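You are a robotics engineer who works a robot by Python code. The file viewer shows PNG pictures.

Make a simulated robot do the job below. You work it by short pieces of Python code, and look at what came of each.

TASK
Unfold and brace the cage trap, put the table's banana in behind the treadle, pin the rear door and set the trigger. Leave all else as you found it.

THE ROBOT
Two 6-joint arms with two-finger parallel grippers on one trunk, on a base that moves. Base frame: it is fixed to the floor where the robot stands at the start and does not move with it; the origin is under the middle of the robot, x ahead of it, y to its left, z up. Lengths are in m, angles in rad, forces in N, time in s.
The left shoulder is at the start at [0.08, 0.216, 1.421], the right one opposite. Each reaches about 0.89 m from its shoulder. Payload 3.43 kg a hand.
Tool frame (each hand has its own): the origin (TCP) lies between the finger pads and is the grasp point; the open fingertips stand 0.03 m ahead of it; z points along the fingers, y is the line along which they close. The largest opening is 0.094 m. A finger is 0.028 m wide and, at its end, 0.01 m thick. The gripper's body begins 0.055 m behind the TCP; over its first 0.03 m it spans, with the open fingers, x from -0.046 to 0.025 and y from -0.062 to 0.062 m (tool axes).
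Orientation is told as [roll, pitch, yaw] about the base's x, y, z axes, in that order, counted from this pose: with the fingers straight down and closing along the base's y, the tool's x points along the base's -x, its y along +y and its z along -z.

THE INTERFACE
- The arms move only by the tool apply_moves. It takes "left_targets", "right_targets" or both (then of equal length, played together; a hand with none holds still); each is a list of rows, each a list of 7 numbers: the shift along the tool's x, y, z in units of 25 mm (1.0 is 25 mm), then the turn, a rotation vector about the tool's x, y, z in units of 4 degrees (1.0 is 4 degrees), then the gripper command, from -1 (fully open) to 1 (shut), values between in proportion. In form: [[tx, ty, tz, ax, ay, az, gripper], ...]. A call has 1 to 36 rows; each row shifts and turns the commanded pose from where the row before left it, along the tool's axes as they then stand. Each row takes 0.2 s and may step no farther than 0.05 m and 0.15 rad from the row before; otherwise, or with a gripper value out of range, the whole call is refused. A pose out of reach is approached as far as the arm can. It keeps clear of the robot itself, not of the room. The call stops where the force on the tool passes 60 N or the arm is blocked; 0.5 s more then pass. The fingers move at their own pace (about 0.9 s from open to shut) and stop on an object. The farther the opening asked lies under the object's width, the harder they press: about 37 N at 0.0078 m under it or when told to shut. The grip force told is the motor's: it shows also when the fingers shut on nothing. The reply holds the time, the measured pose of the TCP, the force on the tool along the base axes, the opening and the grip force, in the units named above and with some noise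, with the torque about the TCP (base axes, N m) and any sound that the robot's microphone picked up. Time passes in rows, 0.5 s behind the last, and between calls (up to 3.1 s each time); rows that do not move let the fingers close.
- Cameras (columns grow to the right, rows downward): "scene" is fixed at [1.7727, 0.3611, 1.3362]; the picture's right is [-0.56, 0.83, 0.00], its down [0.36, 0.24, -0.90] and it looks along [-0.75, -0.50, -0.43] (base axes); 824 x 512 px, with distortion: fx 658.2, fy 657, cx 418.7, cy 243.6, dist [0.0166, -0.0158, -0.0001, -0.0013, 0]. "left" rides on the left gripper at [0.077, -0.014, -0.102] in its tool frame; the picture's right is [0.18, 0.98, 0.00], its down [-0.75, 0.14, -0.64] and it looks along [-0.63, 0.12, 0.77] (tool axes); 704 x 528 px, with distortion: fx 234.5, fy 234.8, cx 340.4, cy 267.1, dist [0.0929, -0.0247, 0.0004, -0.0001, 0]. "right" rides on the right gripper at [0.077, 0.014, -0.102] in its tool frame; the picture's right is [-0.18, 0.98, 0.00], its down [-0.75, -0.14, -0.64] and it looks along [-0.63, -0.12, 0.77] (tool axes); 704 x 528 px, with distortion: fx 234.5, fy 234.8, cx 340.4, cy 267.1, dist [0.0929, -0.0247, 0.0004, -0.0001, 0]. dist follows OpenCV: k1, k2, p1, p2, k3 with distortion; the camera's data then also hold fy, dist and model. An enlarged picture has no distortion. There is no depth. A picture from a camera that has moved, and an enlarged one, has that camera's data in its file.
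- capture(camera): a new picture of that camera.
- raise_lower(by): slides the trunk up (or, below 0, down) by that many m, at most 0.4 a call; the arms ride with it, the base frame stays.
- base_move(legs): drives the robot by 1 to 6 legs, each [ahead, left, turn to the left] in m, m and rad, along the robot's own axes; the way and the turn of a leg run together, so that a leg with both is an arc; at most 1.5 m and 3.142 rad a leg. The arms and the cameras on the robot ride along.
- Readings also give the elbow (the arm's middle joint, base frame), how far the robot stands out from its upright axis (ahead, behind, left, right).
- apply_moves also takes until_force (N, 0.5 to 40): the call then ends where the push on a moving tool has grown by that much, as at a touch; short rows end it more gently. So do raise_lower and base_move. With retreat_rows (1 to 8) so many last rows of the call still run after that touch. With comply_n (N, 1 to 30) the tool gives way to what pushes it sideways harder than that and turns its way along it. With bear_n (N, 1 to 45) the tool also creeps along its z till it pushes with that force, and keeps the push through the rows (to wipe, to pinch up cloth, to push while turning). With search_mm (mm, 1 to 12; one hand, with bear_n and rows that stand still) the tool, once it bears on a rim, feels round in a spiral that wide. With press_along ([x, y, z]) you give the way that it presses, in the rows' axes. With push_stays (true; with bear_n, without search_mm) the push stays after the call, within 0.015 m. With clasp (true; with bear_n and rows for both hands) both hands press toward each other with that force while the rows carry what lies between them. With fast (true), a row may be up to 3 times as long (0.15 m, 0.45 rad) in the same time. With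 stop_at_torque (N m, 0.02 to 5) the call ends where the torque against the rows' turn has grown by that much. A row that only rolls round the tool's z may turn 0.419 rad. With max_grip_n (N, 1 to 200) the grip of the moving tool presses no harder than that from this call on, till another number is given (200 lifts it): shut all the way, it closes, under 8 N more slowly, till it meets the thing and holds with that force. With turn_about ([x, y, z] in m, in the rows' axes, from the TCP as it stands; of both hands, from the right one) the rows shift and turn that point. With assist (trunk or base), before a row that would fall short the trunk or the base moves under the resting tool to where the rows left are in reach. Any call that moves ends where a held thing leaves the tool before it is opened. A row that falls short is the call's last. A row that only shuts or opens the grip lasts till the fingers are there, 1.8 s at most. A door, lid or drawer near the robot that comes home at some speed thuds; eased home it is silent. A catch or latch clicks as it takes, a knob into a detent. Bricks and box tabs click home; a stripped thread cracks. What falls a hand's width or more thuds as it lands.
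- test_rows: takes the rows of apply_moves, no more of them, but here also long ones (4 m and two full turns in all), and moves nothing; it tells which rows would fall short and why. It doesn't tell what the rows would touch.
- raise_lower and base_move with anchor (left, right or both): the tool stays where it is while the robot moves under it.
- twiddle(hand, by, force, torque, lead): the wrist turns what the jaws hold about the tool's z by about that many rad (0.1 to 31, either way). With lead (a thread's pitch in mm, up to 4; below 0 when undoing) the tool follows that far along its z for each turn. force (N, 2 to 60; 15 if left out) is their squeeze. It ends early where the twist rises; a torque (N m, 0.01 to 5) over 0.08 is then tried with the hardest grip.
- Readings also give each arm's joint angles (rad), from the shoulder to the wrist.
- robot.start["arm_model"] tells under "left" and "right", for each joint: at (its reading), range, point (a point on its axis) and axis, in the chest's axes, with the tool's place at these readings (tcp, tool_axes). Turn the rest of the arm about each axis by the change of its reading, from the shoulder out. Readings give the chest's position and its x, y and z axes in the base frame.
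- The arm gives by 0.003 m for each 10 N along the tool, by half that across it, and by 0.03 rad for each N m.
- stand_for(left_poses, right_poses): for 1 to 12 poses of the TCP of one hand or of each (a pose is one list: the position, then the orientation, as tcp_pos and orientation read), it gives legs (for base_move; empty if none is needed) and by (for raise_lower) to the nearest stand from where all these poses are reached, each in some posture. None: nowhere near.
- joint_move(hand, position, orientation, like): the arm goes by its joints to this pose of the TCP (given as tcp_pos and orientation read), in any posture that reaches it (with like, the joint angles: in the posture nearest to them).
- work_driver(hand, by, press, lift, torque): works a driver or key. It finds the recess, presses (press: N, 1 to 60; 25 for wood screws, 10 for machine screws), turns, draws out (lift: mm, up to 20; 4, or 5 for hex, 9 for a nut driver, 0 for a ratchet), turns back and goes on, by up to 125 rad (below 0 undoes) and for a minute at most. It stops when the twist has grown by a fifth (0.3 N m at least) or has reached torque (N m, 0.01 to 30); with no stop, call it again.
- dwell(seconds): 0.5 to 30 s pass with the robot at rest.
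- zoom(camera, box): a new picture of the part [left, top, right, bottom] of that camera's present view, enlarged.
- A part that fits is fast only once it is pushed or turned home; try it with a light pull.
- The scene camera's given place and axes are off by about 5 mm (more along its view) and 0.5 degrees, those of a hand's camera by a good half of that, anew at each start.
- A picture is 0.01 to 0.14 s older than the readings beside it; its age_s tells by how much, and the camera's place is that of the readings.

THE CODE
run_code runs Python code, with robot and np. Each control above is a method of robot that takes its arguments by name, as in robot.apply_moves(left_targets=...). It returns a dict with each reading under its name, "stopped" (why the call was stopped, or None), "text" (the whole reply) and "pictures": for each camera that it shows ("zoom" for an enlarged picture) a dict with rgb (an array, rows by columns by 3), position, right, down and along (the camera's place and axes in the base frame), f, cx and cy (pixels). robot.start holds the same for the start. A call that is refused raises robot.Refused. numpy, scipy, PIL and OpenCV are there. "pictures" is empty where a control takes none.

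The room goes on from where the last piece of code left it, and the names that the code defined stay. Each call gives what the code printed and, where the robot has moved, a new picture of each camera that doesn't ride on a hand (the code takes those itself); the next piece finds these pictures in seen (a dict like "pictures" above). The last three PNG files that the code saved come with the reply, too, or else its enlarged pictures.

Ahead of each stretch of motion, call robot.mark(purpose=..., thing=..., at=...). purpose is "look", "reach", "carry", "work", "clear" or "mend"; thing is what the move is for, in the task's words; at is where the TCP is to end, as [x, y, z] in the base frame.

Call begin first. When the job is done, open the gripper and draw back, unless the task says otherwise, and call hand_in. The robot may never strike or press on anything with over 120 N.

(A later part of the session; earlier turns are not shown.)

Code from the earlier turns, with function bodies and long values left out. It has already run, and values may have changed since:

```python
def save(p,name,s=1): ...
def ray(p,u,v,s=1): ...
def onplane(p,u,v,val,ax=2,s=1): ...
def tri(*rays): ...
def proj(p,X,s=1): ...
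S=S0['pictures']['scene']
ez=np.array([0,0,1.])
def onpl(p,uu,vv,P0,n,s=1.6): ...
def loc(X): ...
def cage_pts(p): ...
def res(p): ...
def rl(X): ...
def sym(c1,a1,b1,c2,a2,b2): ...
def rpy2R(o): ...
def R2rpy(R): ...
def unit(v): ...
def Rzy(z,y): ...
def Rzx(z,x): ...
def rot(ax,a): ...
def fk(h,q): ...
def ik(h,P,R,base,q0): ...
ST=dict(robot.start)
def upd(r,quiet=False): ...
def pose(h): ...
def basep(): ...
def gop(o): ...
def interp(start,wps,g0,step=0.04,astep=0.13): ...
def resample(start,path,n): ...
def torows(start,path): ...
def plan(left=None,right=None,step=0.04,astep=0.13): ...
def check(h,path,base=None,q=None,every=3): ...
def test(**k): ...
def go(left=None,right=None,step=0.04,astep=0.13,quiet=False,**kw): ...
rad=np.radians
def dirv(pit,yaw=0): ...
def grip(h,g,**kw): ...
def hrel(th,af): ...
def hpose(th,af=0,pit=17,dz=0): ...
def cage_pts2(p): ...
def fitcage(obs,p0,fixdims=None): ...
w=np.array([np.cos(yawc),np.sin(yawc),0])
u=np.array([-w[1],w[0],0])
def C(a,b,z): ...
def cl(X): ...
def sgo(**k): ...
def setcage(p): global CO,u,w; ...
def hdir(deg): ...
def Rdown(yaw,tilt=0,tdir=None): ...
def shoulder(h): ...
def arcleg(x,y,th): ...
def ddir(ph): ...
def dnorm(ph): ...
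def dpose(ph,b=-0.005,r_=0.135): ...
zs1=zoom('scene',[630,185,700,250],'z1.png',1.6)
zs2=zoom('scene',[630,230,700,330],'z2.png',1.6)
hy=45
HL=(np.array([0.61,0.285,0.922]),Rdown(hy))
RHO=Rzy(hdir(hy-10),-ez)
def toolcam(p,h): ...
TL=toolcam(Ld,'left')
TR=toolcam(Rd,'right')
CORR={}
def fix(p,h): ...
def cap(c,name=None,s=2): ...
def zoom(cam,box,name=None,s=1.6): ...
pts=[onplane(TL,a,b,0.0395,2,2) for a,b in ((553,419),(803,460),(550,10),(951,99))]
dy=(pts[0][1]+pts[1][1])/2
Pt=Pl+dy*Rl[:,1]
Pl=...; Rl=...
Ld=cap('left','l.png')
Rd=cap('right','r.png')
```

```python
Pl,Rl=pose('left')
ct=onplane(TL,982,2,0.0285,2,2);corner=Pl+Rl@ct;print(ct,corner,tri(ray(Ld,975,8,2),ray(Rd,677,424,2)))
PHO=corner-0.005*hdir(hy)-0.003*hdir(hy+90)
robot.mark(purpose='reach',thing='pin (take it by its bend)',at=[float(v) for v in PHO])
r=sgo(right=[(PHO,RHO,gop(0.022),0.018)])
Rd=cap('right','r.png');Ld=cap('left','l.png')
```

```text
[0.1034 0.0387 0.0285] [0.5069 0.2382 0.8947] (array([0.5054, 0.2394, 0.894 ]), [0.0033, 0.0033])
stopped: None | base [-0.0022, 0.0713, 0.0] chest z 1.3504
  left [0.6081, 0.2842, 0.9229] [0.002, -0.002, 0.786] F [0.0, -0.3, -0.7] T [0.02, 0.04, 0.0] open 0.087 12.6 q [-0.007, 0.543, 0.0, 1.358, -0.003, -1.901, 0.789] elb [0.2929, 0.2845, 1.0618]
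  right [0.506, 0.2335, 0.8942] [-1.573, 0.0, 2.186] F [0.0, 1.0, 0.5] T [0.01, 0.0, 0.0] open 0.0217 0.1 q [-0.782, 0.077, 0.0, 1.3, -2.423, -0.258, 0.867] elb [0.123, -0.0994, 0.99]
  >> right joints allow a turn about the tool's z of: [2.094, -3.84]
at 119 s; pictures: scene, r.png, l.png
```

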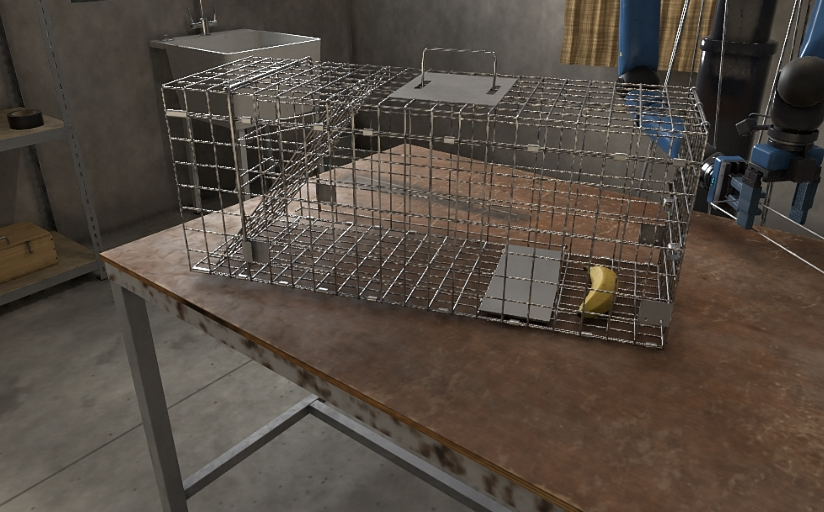

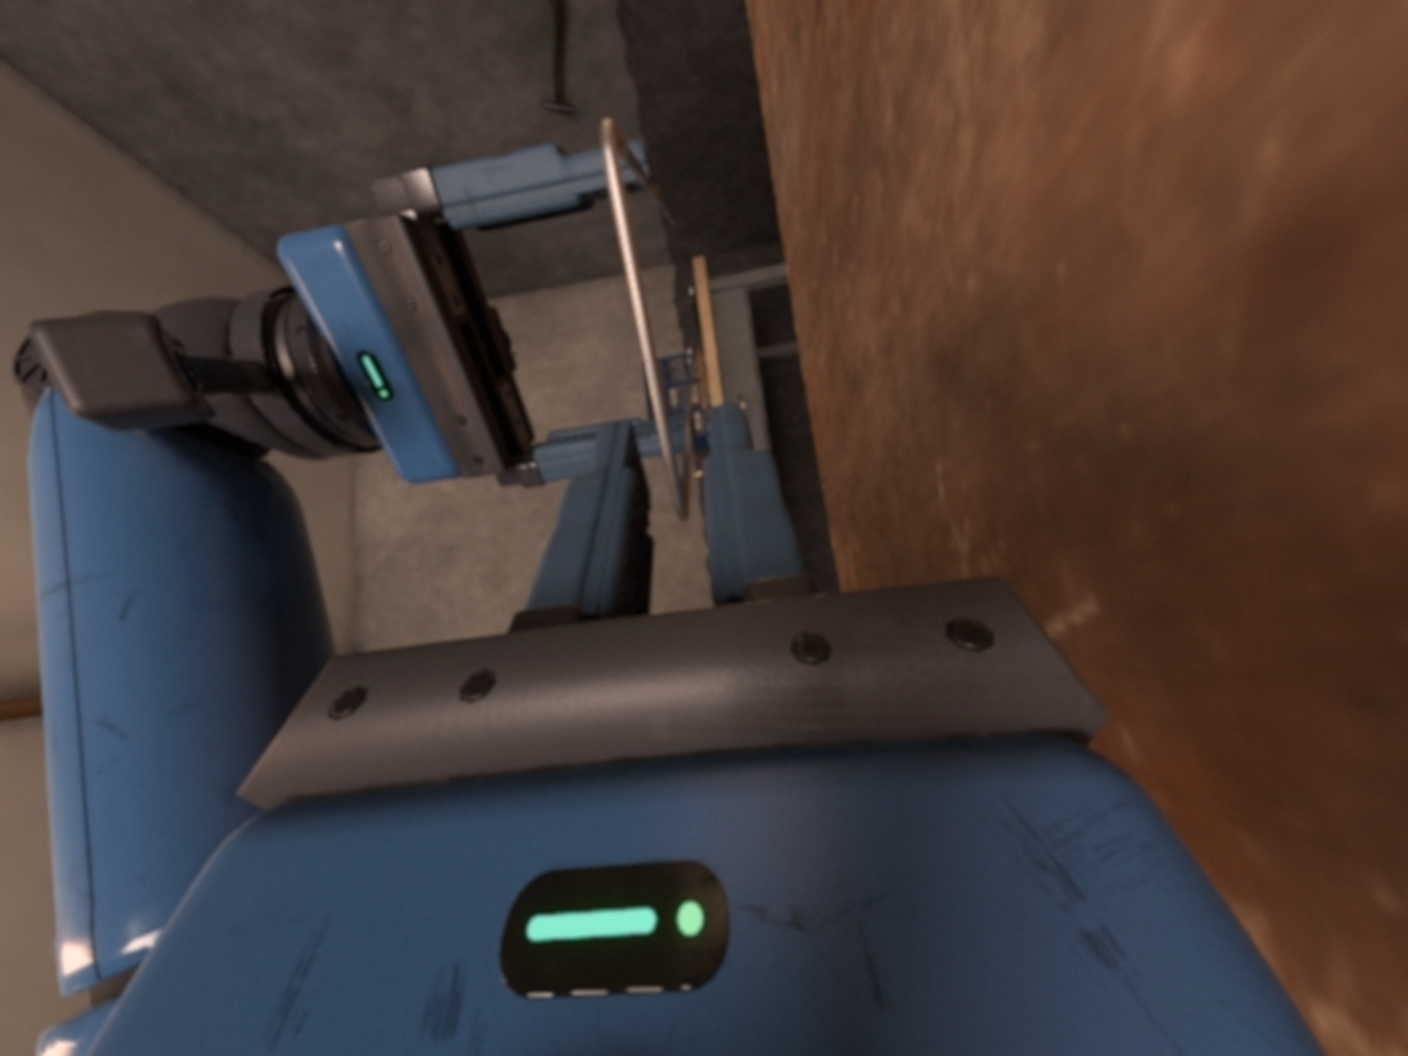

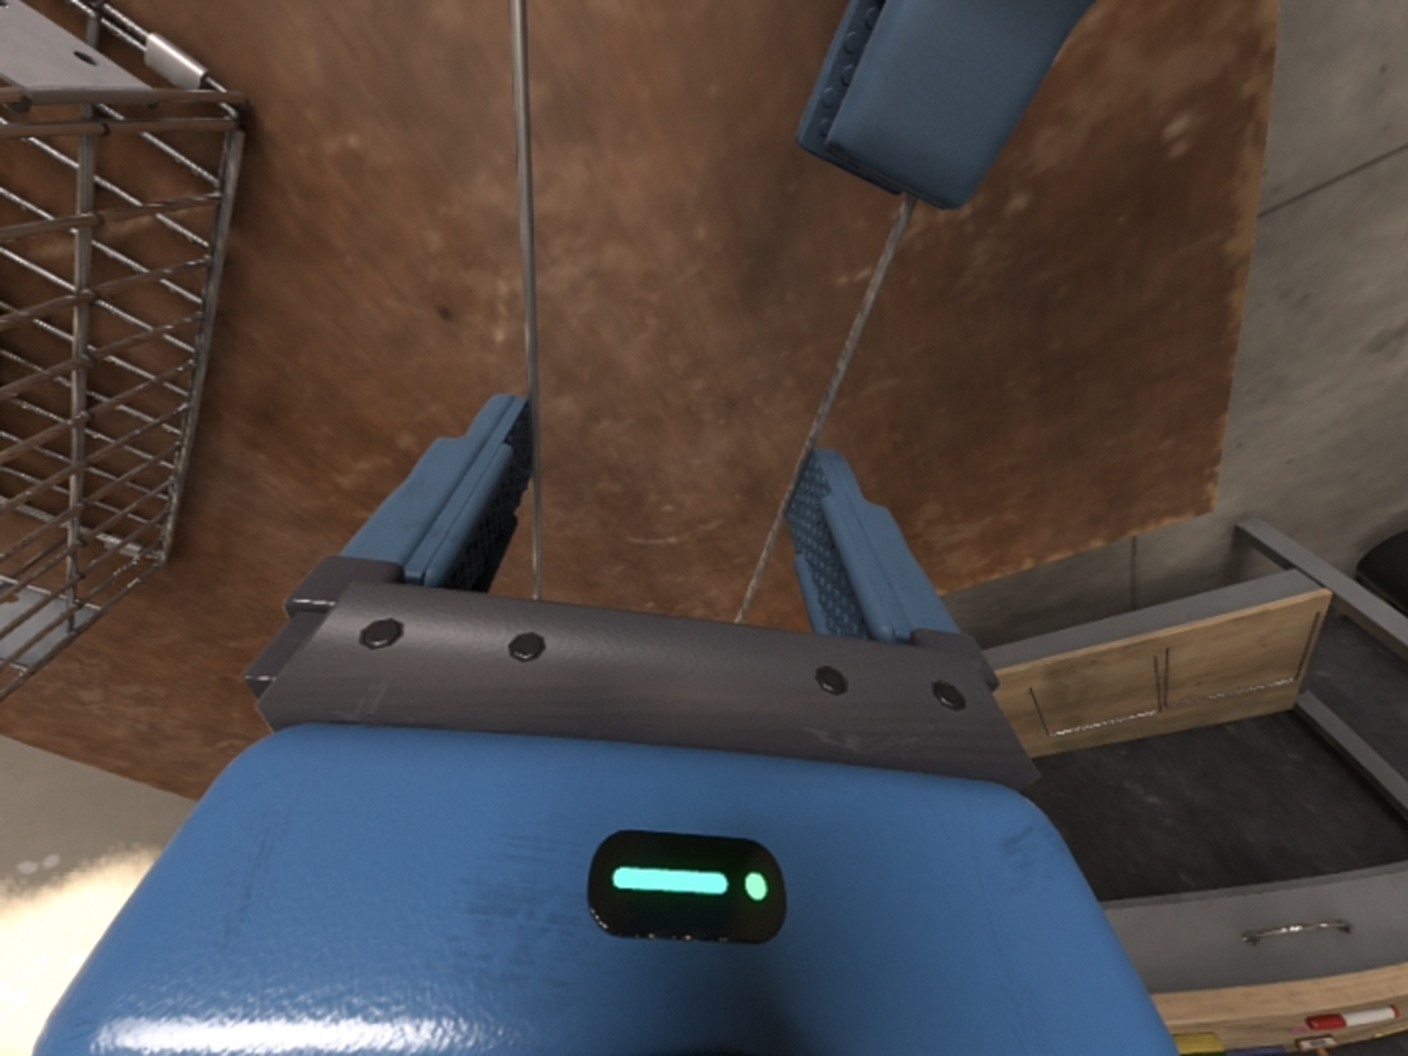

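```python
r=grip('right',1.,max_grip_n=200)
r=grip('left',-1.,max_grip_n=200)
Pr,Rr=pose('right');Pl,Rl=pose('left')
Rd=cap('right');zt=zoom('right',[290,40,400,270],'z1.png')
pin_c=Rr.T@(corner-Pr);pin_d=Rr.T@hdir(hy);pin_n=Rr.T@hdir(hy-90)
pin_tip=pin_c+0.319*pin_d+0.0845*pin_n;print(pin_c,pin_d,pin_n,pin_tip,proj(zt,Pr+Rr@pin_tip,1.6))
def tip_pose(a,b,z,R): return (C(a,b,z)-R@pin_tip,R)
LV=(C(0.90,0.0,0.92),Rzy(dirv(25,-48),np.cross(ez,dirv(0,-48))))
RV=Rzy(dirv(10),u)
end=tip_pose(0.7575,-0.025,0.849,RV)
robot.mark(purpose='carry',thing='pin',at=[float(v) for v in end[0]])
k=dict(left=[(Pl+0.03*ez,Rdown(45,4,0)),(C(0.98,0.0,1.0),Rdown(5,35,-25),1.),(C(0.94,0.0,0.97),LV[1]),LV],
       right=[(Pr,Rr),(Pr,Rr),tip_pose(0.81,-0.03,0.86,rot(ez,rad(5))@rot(w,-rad(20))@RV),end],astep=0.12)
ps=plan(**k)
for (pl,rl,_),(pr,rr,_) in zip(ps['left'],ps['right']):
    pin=np.array([pr+rr@(pin_c+s*pin_d+t*pin_n) for s in np.linspace(0,0.32,17) for t in (0,0.085)])
    lh=np.array([pl+rl@np.array(v) for v in ([0,.055,.03],[0,-.055,.03],[0,0,.03],[.09,0,-.1],[0.025,.062,-.055],[0.025,-.062,-.055])])
    print(round(np.min(np.linalg.norm(pin[:,None]-lh[None],axis=2)),3),cl(pr+rr@pin_tip).round(3))
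check('right',ps['right'],every=4);check('left',ps['left'],every=6);test(**k)
```

```text
stopped: None | base [-0.0022, 0.0713, 0.0] chest z 1.3504
  left [0.6079, 0.284, 0.9233] [0.002, -0.002, 0.786] F [0.1, -0.5, -0.6] T [-0.03, -0.04, -0.01] open 0.087 12.9 q [-0.007, 0.543, 0.0, 1.358, -0.003, -1.899, 0.789] elb [0.2929, 0.2845, 1.0618]
  right [0.507, 0.2331, 0.8935] [-1.571, 0.0, 2.186] F [-0.4, -1.0, -0.1] T [-0.01, 0.01, -0.05] open 0.002 36.8 q [-0.782, 0.075, 0.0, 1.3, -2.421, -0.258, 0.867] elb [0.123, -0.0994, 0.99]
  >> left_mean force: [0.03, -0.19, -0.27]
  >> right_mean force: [-0.09, 0.17, -0.31]
  >> right joints allow a turn about the tool's z of: [2.094, -3.84]
stopped: None | base [-0.0022, 0.0713, 0.0] chest z 1.3504
  left [0.6081, 0.284, 0.9229] [0.002, -0.002, 0.786] F [0.4, 0.1, -0.8] T [-0.03, 0.01, 0.01] open 0.0939 0.1 q [-0.007, 0.543, 0.0, 1.356, -0.003, -1.899, 0.789] elb [0.2929, 0.2845, 1.0618]
  right [0.5057, 0.2322, 0.8941] [-1.569, -0.002, 2.186] F [-0.2, 0.0, -0.7] T [-0.02, 0.09, 0.02] open 0.002 37.2 q [-0.784, 0.075, 0.0, 1.3, -2.409, -0.258, 0.855] elb [0.123, -0.0994, 0.99]
  >> left_mean force: [-0.25, -0.32, 0.05]
  >> right_mean force: [0.01, -0.11, 0.02]
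  >> left joints allow a turn about the tool's z of: [3.665, -2.094]
[-0.0042 -0.0006  0.0045] [-0.1694 -0.0014  0.9856] [ 0.9855 -0.0023  0.1694] [ 0.025  -0.0012  0.3332] [[524.1594 229.863 ]]
0.03 [0.989 0.181 0.895]
0.033 [0.989 0.181 0.895]
0.034 [0.976 0.17  0.896]
0.036 [0.959 0.154 0.897]
0.04 [0.942 0.139 0.897]
0.035 [0.926 0.123 0.896]
0.035 [0.91  0.107 0.894]
0.041 [0.894 0.09  0.891]
0.052 [0.879 0.073 0.888]
0.048 [0.865 0.056 0.884]
0.043 [0.852 0.038 0.879]
0.04 [0.839 0.019 0.875]
0.043 [0.827 0.001 0.869]
0.05 [ 0.816 -0.018  0.864]
0.063 [ 0.804 -0.029  0.859]
0.08 [ 0.788 -0.028  0.856]
0.081 [ 0.773 -0.026  0.852]
0.089 [ 0.757 -0.025  0.849]
right 0 [0.506 0.232 0.894] q [-0.78  0.07  0.    1.31 -2.42 -0.25  0.87] err 0.000 elb [ 0.12 -0.1   0.99] wr [0.34 0.11 0.89]
right 4 [0.467 0.198 0.904] q [-0.84 -0.07  0.    1.5  -1.99 -0.33  0.71] err 0.000 elb [ 0.08 -0.14  0.99] wr [0.29 0.09 0.9 ]
right 8 [0.411 0.148 0.918] q [-0.95 -0.26  0.    1.75 -1.63 -0.52  0.76] err 0.000 elb [ 0.04 -0.19  0.99] wr [0.22 0.06 0.93]
right 12 [0.355 0.098 0.931] q [-1.11 -0.44  0.    1.97 -1.44 -0.76  0.99] err 0.000 elb [ 0.02 -0.25  1.01] wr [0.16 0.03 0.96]
right 16 [0.347 0.043 0.933] q [-1.03 -0.57  0.    2.08 -1.39 -0.73  1.37] err 0.000 elb [-0.01 -0.29  1.03] wr [ 0.15 -0.02  0.97]
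right 17 [0.353 0.029 0.931] q [-0.94 -0.59  0.    2.08 -1.39 -0.65  1.47] err 0.000 elb [-0.02 -0.28  1.03] wr [ 0.16 -0.03  0.97]
left 0 [0.608 0.284 0.953] q [-0.01  0.53  0.    1.48 -0.   -1.94  0.79] err 0.000 elb [0.29 0.29 1.06] wr [0.59 0.28 1.16]
left 6 [0.619 0.328 0.988] q [ 0.16  0.39  0.    1.75  0.23 -1.71  0.19] err 0.000 elb [0.25 0.31 1.03] wr [0.53 0.36 1.17]
left 12 [0.629 0.321 0.983] q [ 0.25  0.23  0.    1.79  0.57 -1.29 -0.46] err 0.000 elb [0.19 0.32 1.01] wr [0.48 0.39 1.11]
left 17 [0.645 0.266 0.92 ] q [ 0.18  0.17  0.    1.54  0.86 -0.91 -0.98] err 0.000 elb [0.17 0.3  1.  ] wr [0.49 0.36 1.01]
18 right hand would fall short: row 13, 14, 15 (row 13: the arm would meet the robot's body; short by 0.013 m and 0.07 rad; another posture of the arm reaches the last pose; with assist the robot looks for a place from which the rows are in reach)
at 120 s; pictures: scene, z1.png
```

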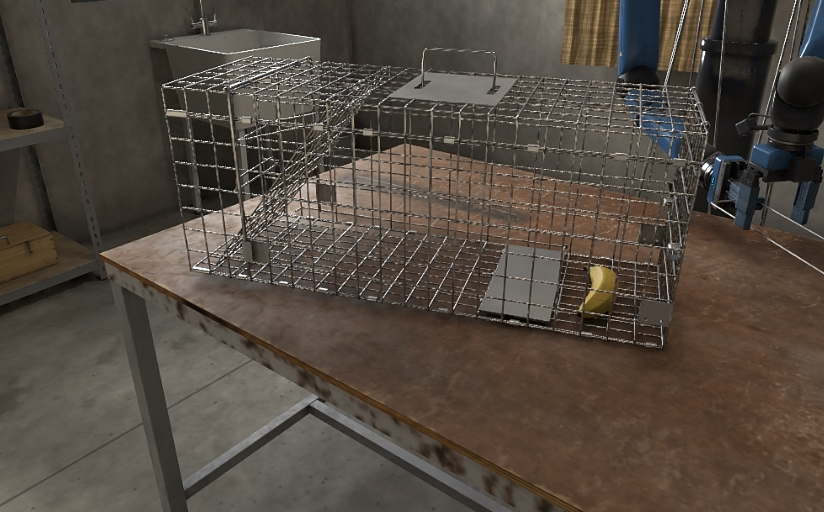

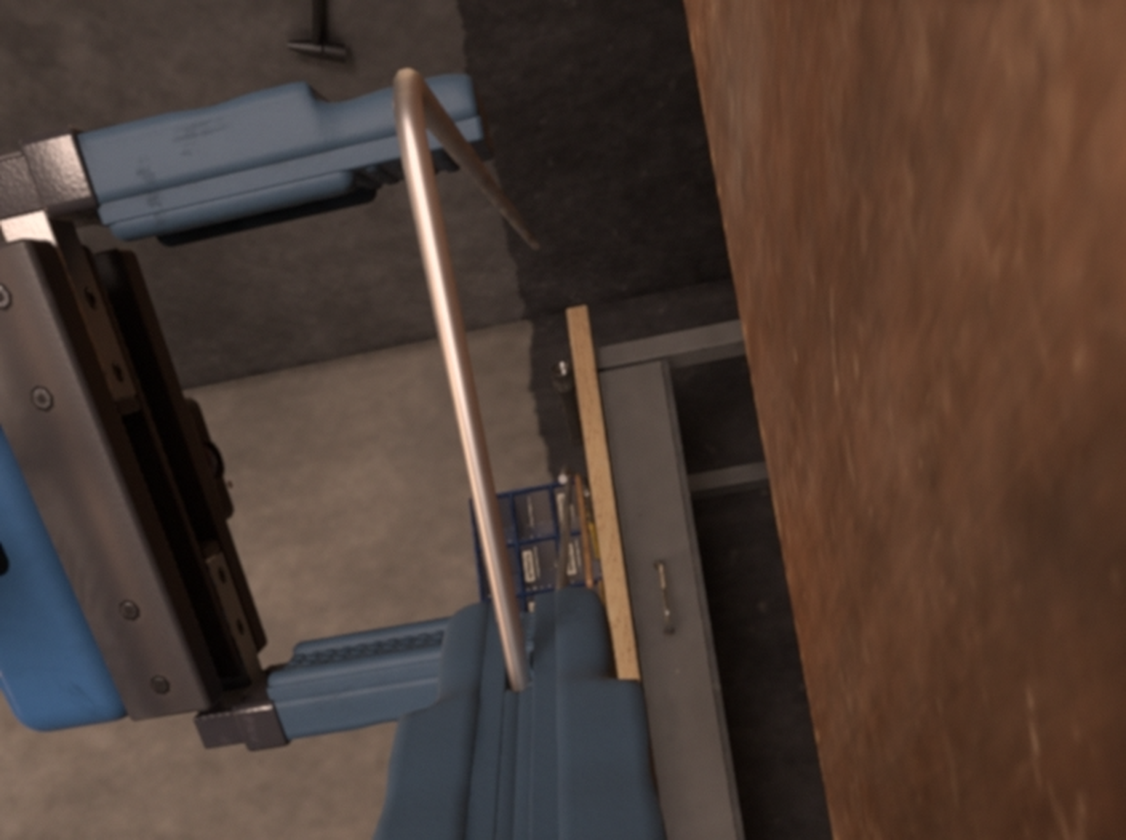

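```python
k['right']=[(Pr,Rr),(Pr,Rr),tip_pose(0.80,-0.022,0.86,rot(ez,rad(9))@rot(w,-rad(20))@RV),end]
r=sgo(**k)
Rd=cap('right','r.png');Ld=cap('left','l.png');zs=zoom('scene',[620,170,700,250],'z1.png')
```

```text
stopped: None | base [-0.0022, 0.0713, 0.0] chest z 1.3504
  left [0.6455, 0.2705, 0.9202] [-0.009, -1.136, -0.53] F [-0.4, -0.3, -0.4] T [-0.01, -0.02, -0.04] open 0.0 27.0 q [0.188, 0.168, 0.0, 1.538, 0.869, -0.913, -0.984] elb [0.1737, 0.3039, 0.9996]
  right [0.3519, 0.031, 0.9311] [-0.009, -1.397, 0.296] F [-0.2, 0.1, 0.5] T [0.0, 0.03, -0.01] open 0.002 37.2 q [-0.967, -0.59, 0.0, 2.08, -1.395, -0.682, 1.484] elb [-0.0199, -0.2854, 1.0283]
  >> left joints allow a turn about the tool's z of: [1.92, -4.014]
  >> right joints allow a turn about the tool's z of: [1.396, -4.363]
at 124 s; pictures: scene, r.png, l.png, z1.png
```

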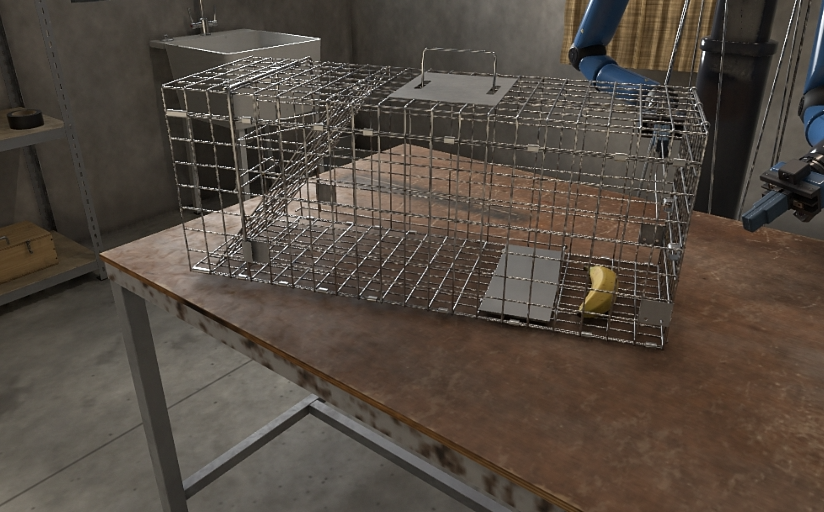

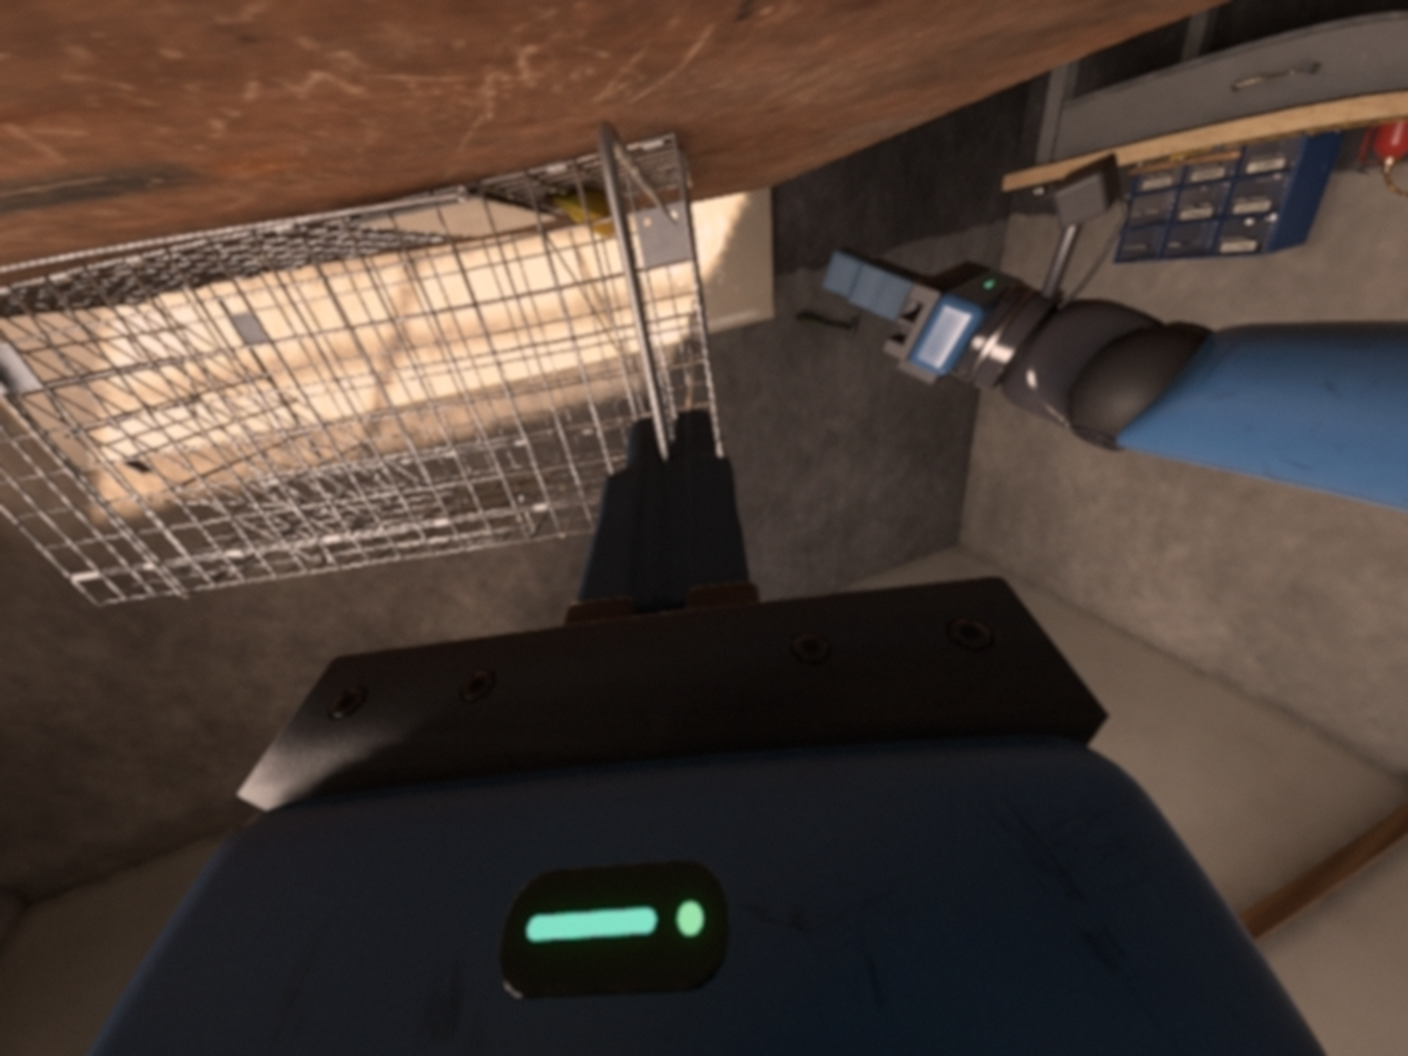

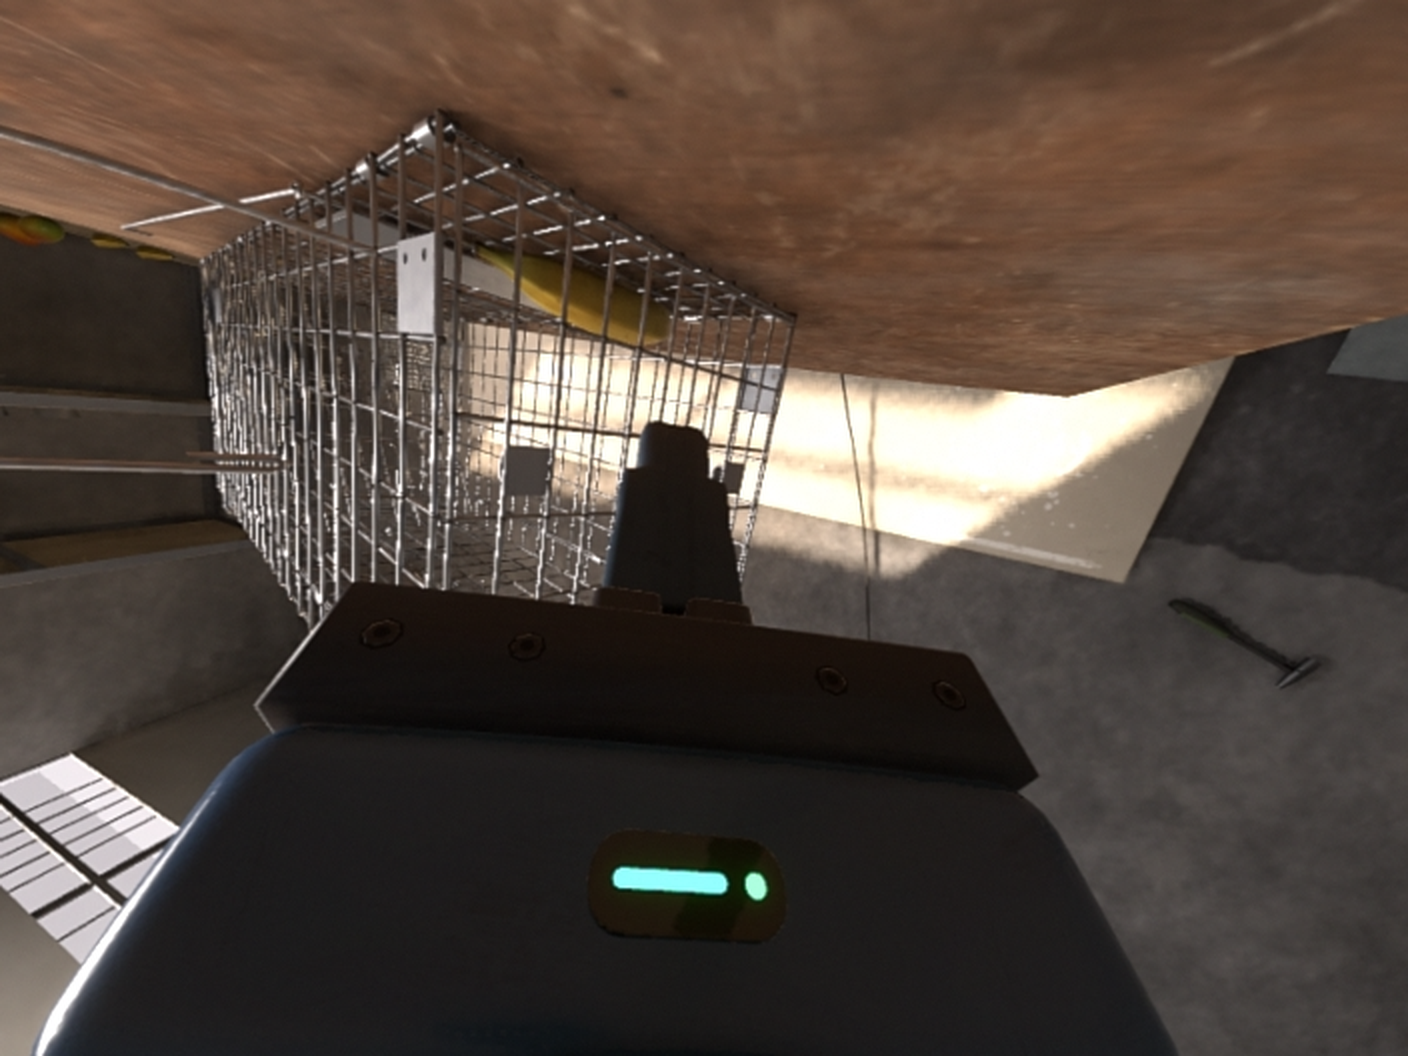

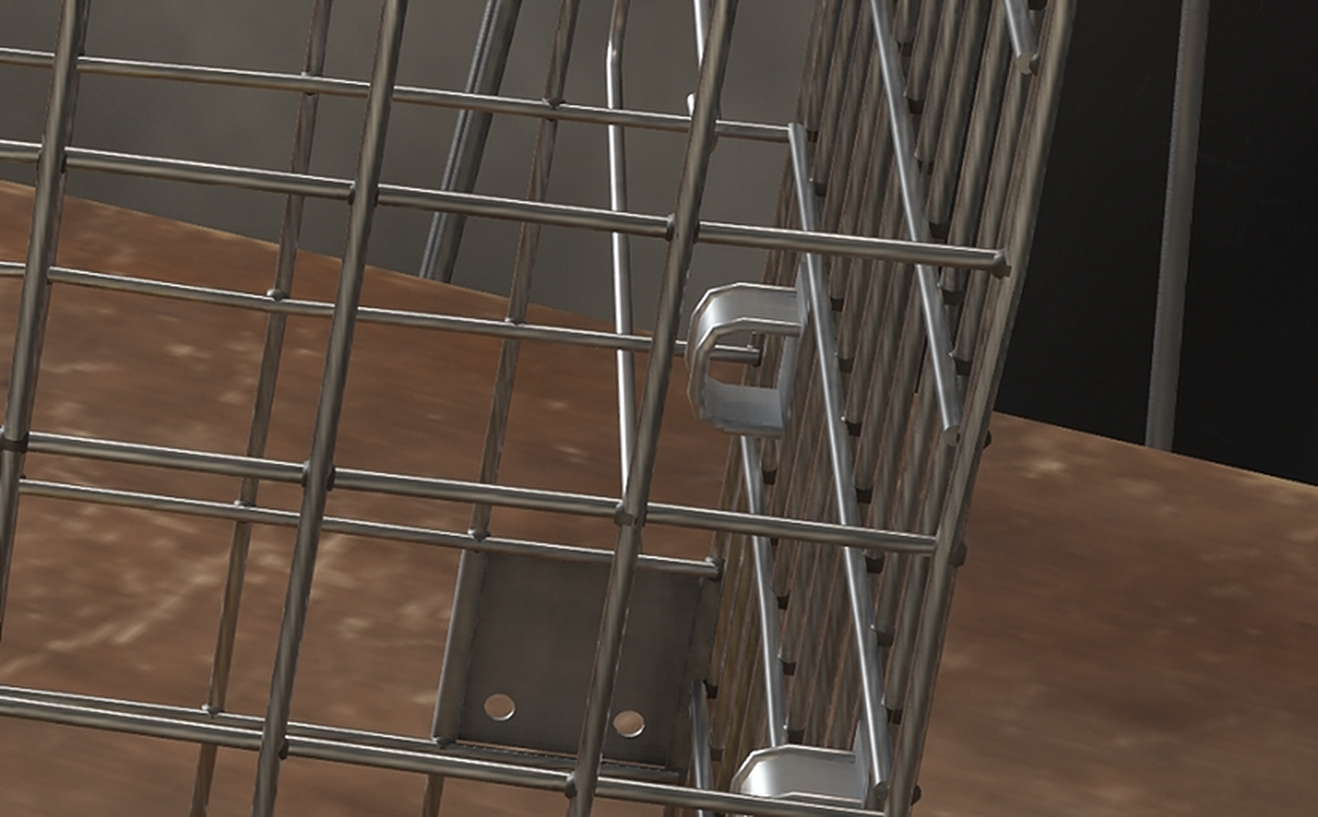

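```python
def zat(cam,X,half,name=None,s=1.6):
    p=cap(cam);c=proj(p,X)[0];Hh_,Ww_=p['rgb'].shape[:2];hv=half*Hh_/Ww_
    b=[int(max(0,c[0]-half)),int(max(0,c[1]-hv)),int(min(Ww_,c[0]+half)),int(min(Hh_,c[1]+hv))]
    return zoom(cam,b,name,s)
zr=zoom('right',[305,80,375,135],'z1.png');zl=zoom('left',[160,95,240,155],'z2.png');zl2=zoom('left',[80,190,290,280],'z3.png')
for n,(a,b,bb) in dict(top=(760,286,0.036),top2=(760,325,0.053),bot2=(755,433,0.053),side=(695,380,0.053),base=(790,380,0.053),hole=(628,723,-0.002)).items(): print(n,cl(onpl(zs,a,b,C(0,bb,0),w)))
```

```text
top [0.7623 0.036  0.9397]
top2 [0.7617 0.053  0.9395]
bot2 [0.7638 0.053  0.9214]
side [0.7536 0.053  0.9293]
base [0.7675 0.053  0.9309]
hole [ 0.7573 -0.002   0.8448]
at 124 s; pictures: z1.png, z2.png, z3.png
```

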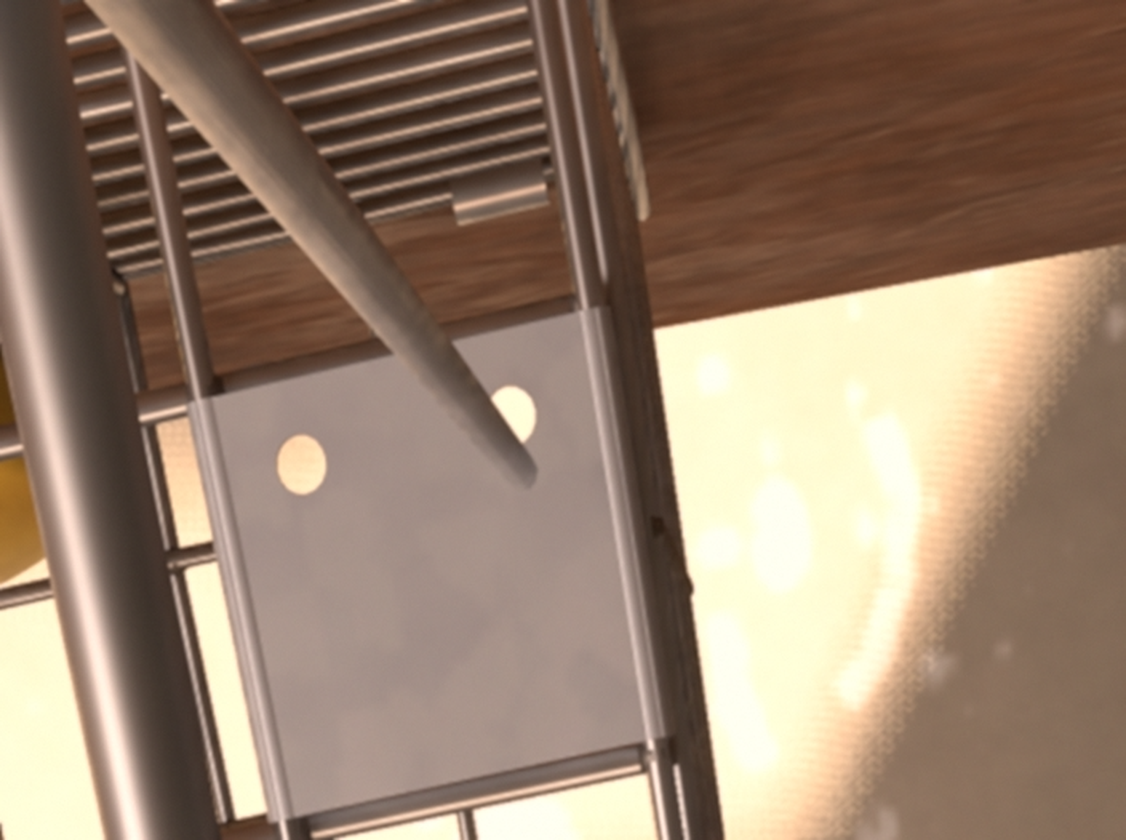

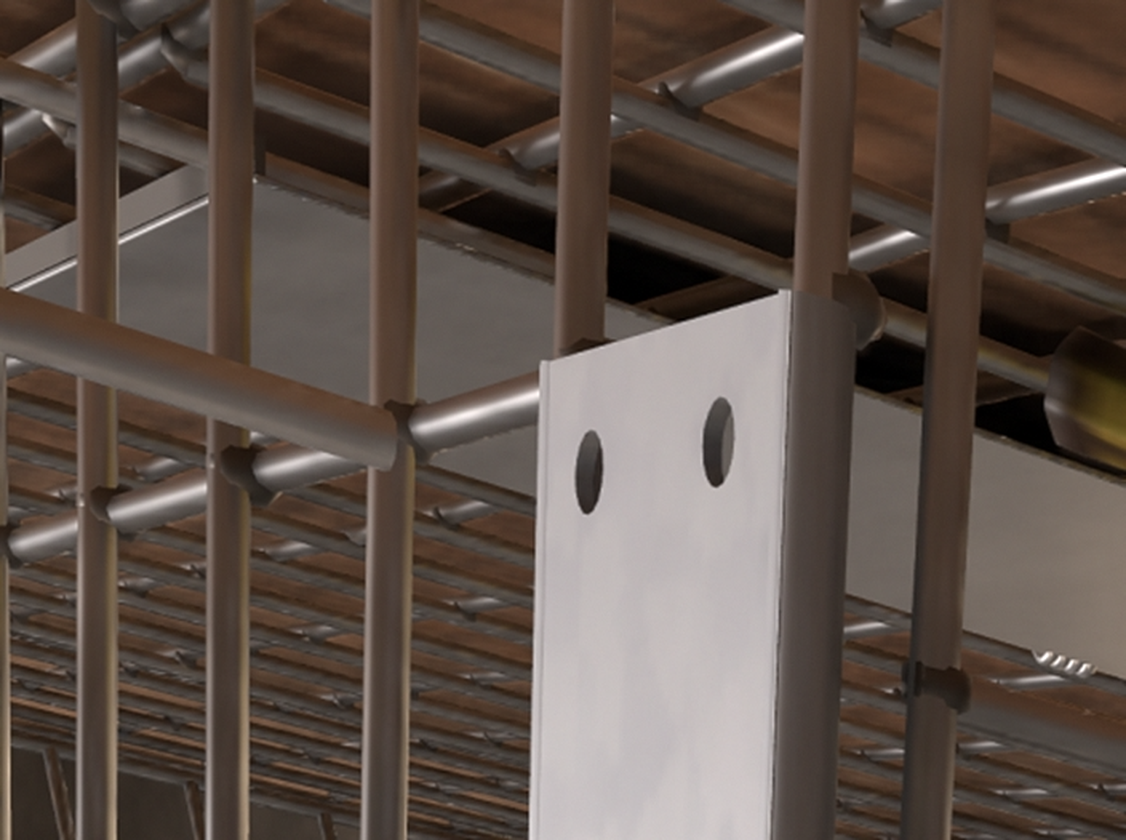

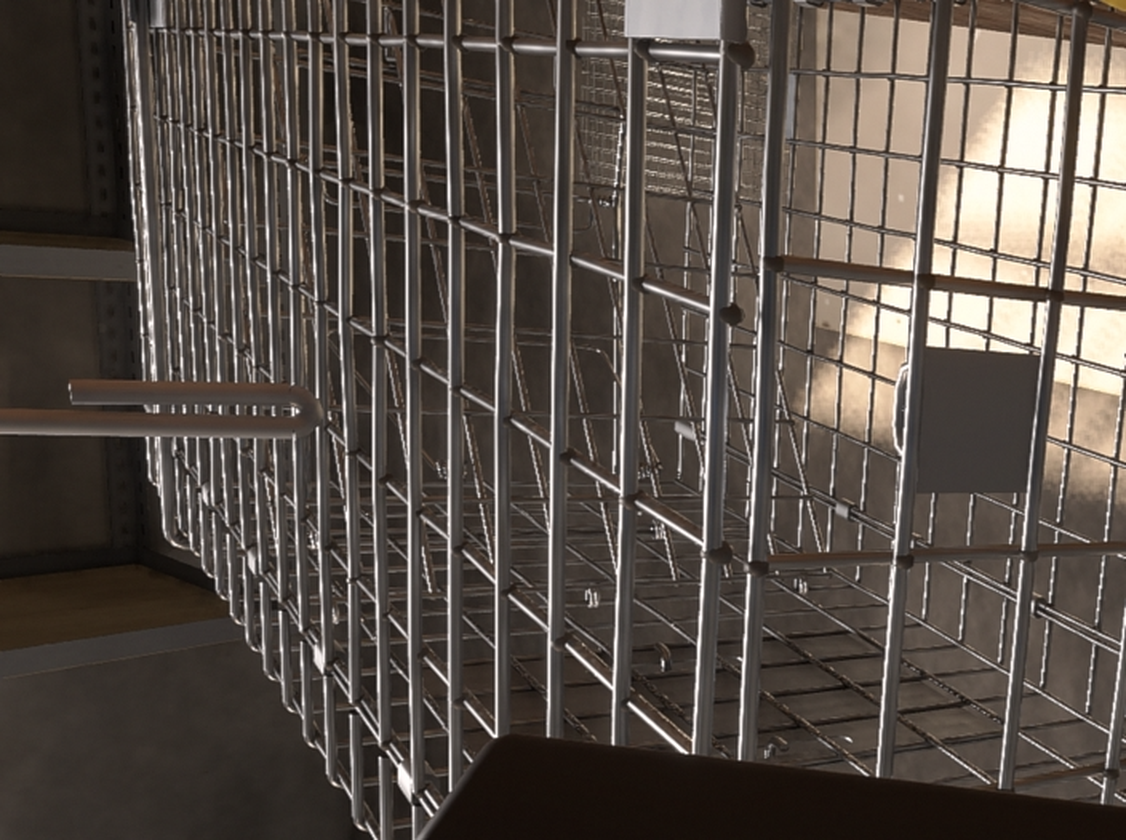

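```python
tipX,e1=tri(ray(zr,521,470,1.6),ray(zl,391,438,1.6));holeX,e2=tri(ray(zr,511,415,1.6),ray(zl,718,442,1.6))
print(cl(tipX),e1,cl(holeX),e2,cl(holeX)-cl(tipX))
zr2=zoom('right',[310,130,380,200],'z1.png');zl3=zoom('left',[350,165,410,210],'z2.png');zs3=zoom('scene',[630,120,700,190],'z3.png')
```

```text
[ 0.7581 -0.0267  0.8558] [0.0008, 0.0008] [ 0.7573 -0.0099  0.8504] [0.0009, 0.0009] [-0.0008  0.0168 -0.0053]
at 124 s; pictures: z1.png, z2.png, z3.png
```

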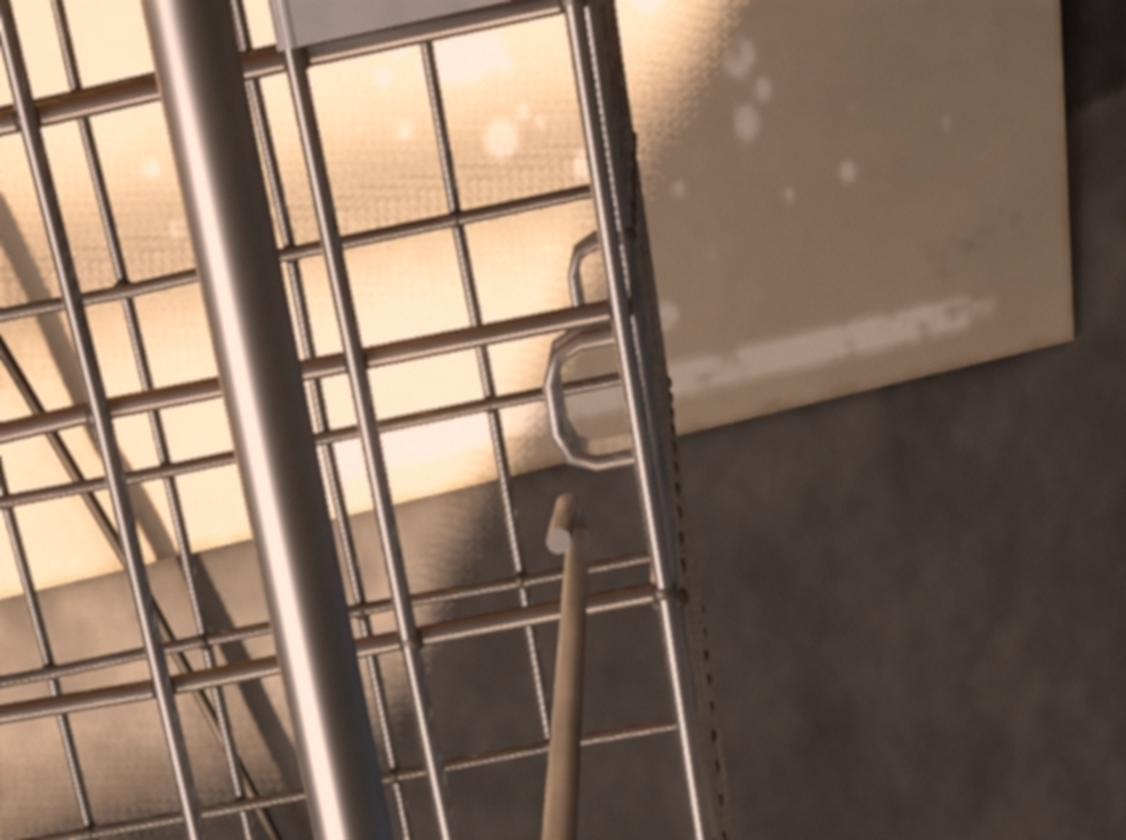

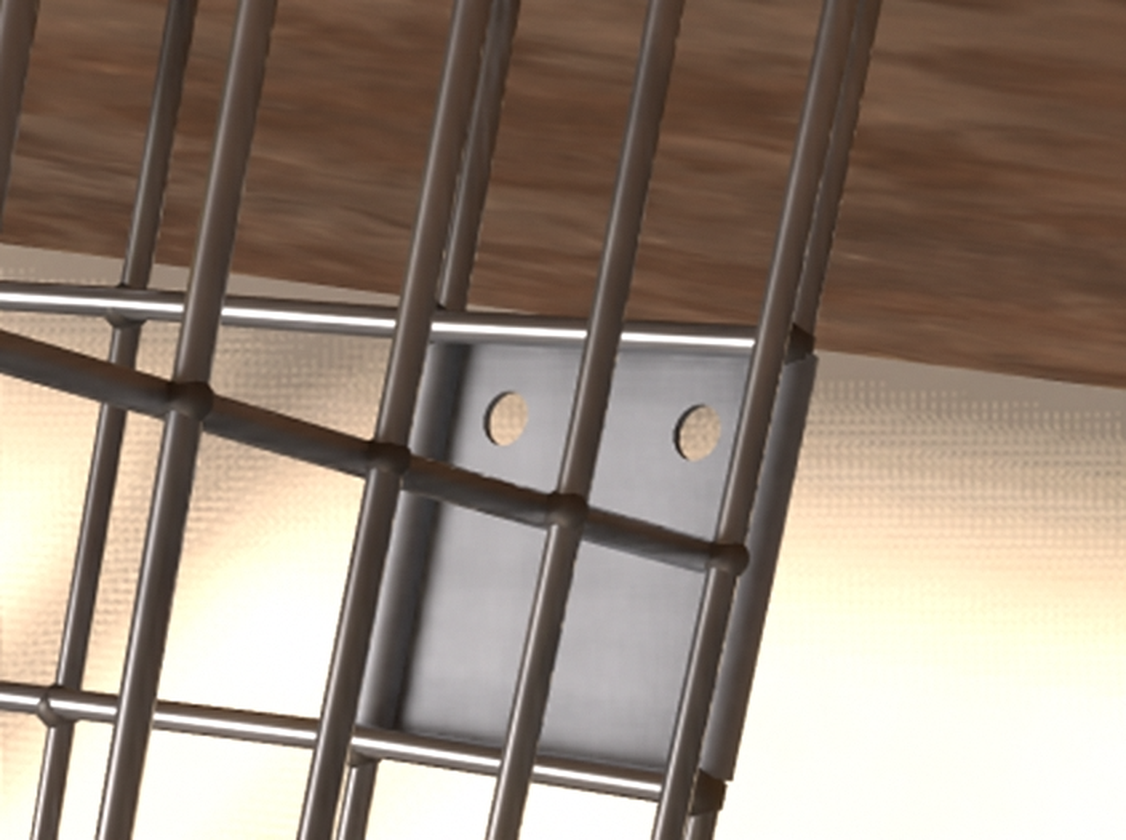

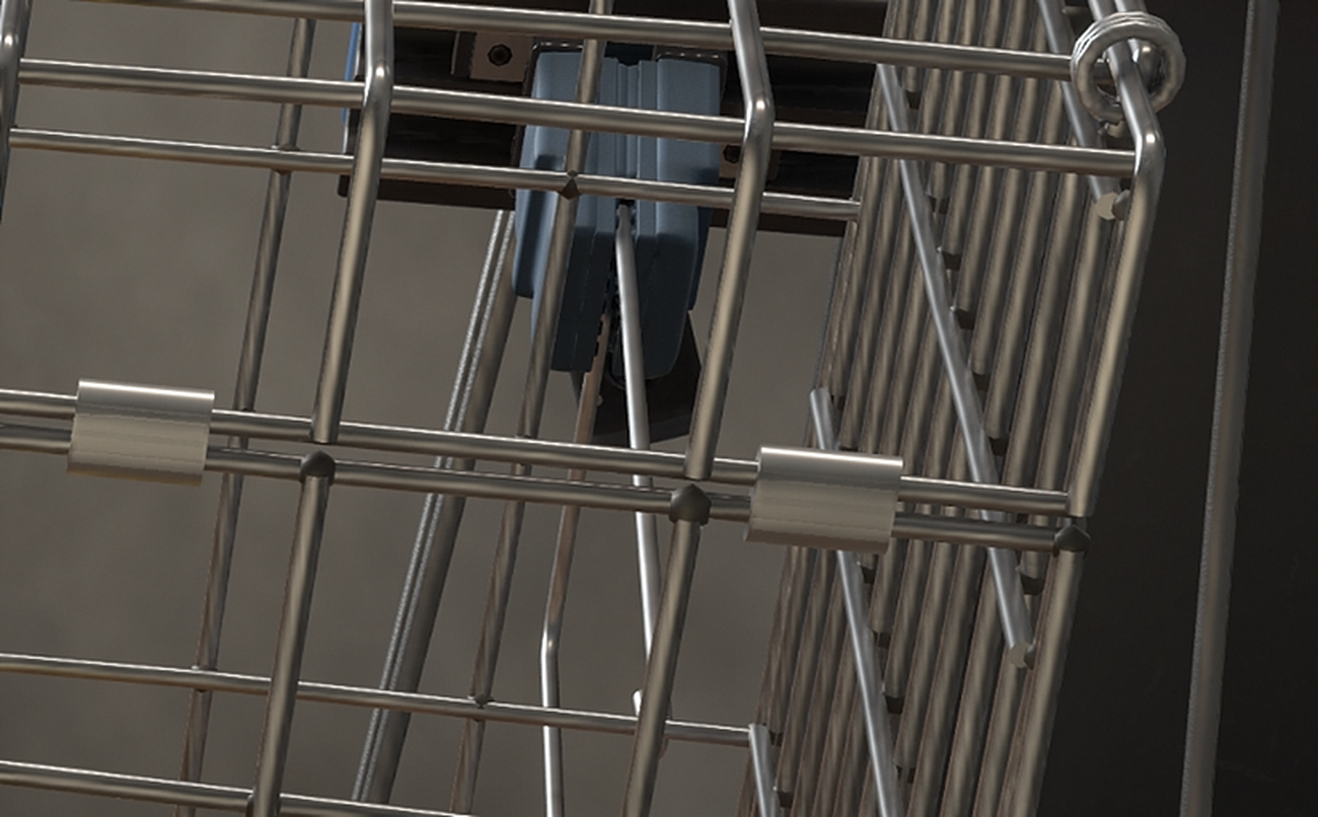

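```python
dS=-0.008*w+0.0055*ez
CORR['scene']=[float(dS@np.array(S[k_])) for k_ in('right','down','along')]
for z_ in (zs,zs3,zs1,zs2): fix(z_,'scene')
print('base corner',cl(onpl(zs3,549,652,C(0,-0.0267-0.317,0),w)),'upper corner',cl(onpl(zs3,624,205,C(0,-0.0267-0.314,0),w)))
print('leg by left',cl(onpl(Ld,1,133,C(0.758,0,0),u,2)),cl(onpl(zl,391,438,C(0.758,0,0),u)))
print('hook end',[ (cl(X),e) for X,e in [tri(ray(zr2,559,539,1.6),ray(zl2,70,392,1.6))]])
print('hook leg tip',[ (cl(X),e) for X,e in [tri(ray(zr2,577,530,1.6),ray(zl2,303,426,1.6))]],'ret tip',[ (cl(X),e) for X,e in [tri(ray(zr2,566,505,1.6),ray(zl2,303,397,1.6))]])
print('near loop',[cl(onpl(zr2,a,b,C(0,0.028,0),w)) for a,b in ((600,345),(610,462),(555,410))])
print('far hole',cl(onpl(zl3,697,433,C(0,0.262,0),w)),cl(onpl(zs2,631,746,C(0,0.262,0),w)),cl(onpl(zl,718,442,C(0.7573,0,0),u)))
print('loop plate by left',[cl(onpl(zl2,a,b,C(0.768,0,0),u)) for a,b in ((920,347),(912,493))],'hook by left',[cl(onpl(zl2,a,b,C(0.757,0,0),u)) for a,b in ((300,385),(300,438))])
```

```text
base corner [ 0.7608 -0.3437  0.8548] upper corner [ 0.7608 -0.3407  0.9412]
leg by left [ 0.758  -0.1076  0.8566] [ 0.758  -0.0266  0.8566]
hook end [(array([ 0.7567, -0.0793,  0.9363]), [0.0004, 0.0004])]
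hook leg tip [(array([ 0.7581, -0.0572,  0.9393]), [0.0007, 0.0007])] ret tip [(array([ 0.7572, -0.057 ,  0.9359]), [0.0005, 0.0005])]
near loop [array([0.762 , 0.028 , 0.9262]), array([0.7608, 0.028 , 0.9428]), array([0.7537, 0.028 , 0.934 ])]
far hole [0.7539 0.262  0.8516] [0.7575 0.262  0.8512] [ 0.7573 -0.0099  0.8514]
loop plate by left [array([0.768 , 0.024 , 0.9222]), array([0.768 , 0.0247, 0.9477])] hook by left [array([ 0.757 , -0.0573,  0.9347]), array([ 0.757 , -0.0575,  0.942 ])]
at 124 s; pictures: none, as the robot has not moved
```

```python
Pr,Rr=pose('right');pin_tip=Rr.T@(tipX-Pr)
RI=rot(w,-rad(2.6))@rot(ez,rad(0.45))@Rr
robot.mark(purpose='work',thing='pin (push it through plates and door loops)',at=[float(v) for v in holeX+0.285*w-RI@pin_tip])
r=sgo(right=[(holeX-0.0045*w-RI@pin_tip,RI,1.,0.004)])
def nearview():
    global zr,zl
    zr=zoom('right',[305,80,375,135],'z1.png');zl=zoom('left',[160,95,240,155],'z2.png')
nearview();zr2=zoom('right',[310,130,380,200],'z3.png')
```

```text
stopped: None | base [-0.0022, 0.0713, 0.0] chest z 1.3504
  left [0.6457, 0.2706, 0.9203] [-0.009, -1.134, -0.529] F [-0.2, 0.0, -1.1] T [-0.02, -0.01, -0.01] open 0.0 27.0 q [0.188, 0.169, 0.0, 1.539, 0.869, -0.915, -0.984] elb [0.1737, 0.3039, 0.9996]
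  right [0.3638, 0.0333, 0.9242] [-0.253, -1.391, 0.544] F [0.2, 0.0, -0.9] T [-0.04, 0.07, -0.01] open 0.002 37.5 q [-0.918, -0.559, 0.0, 2.046, -1.391, -0.632, 1.429] elb [-0.0222, -0.2734, 1.024]
  >> right joints allow a turn about the tool's z of: [1.571, -4.363]
at 126 s; pictures: scene, z1.png, z2.png, z3.png
```

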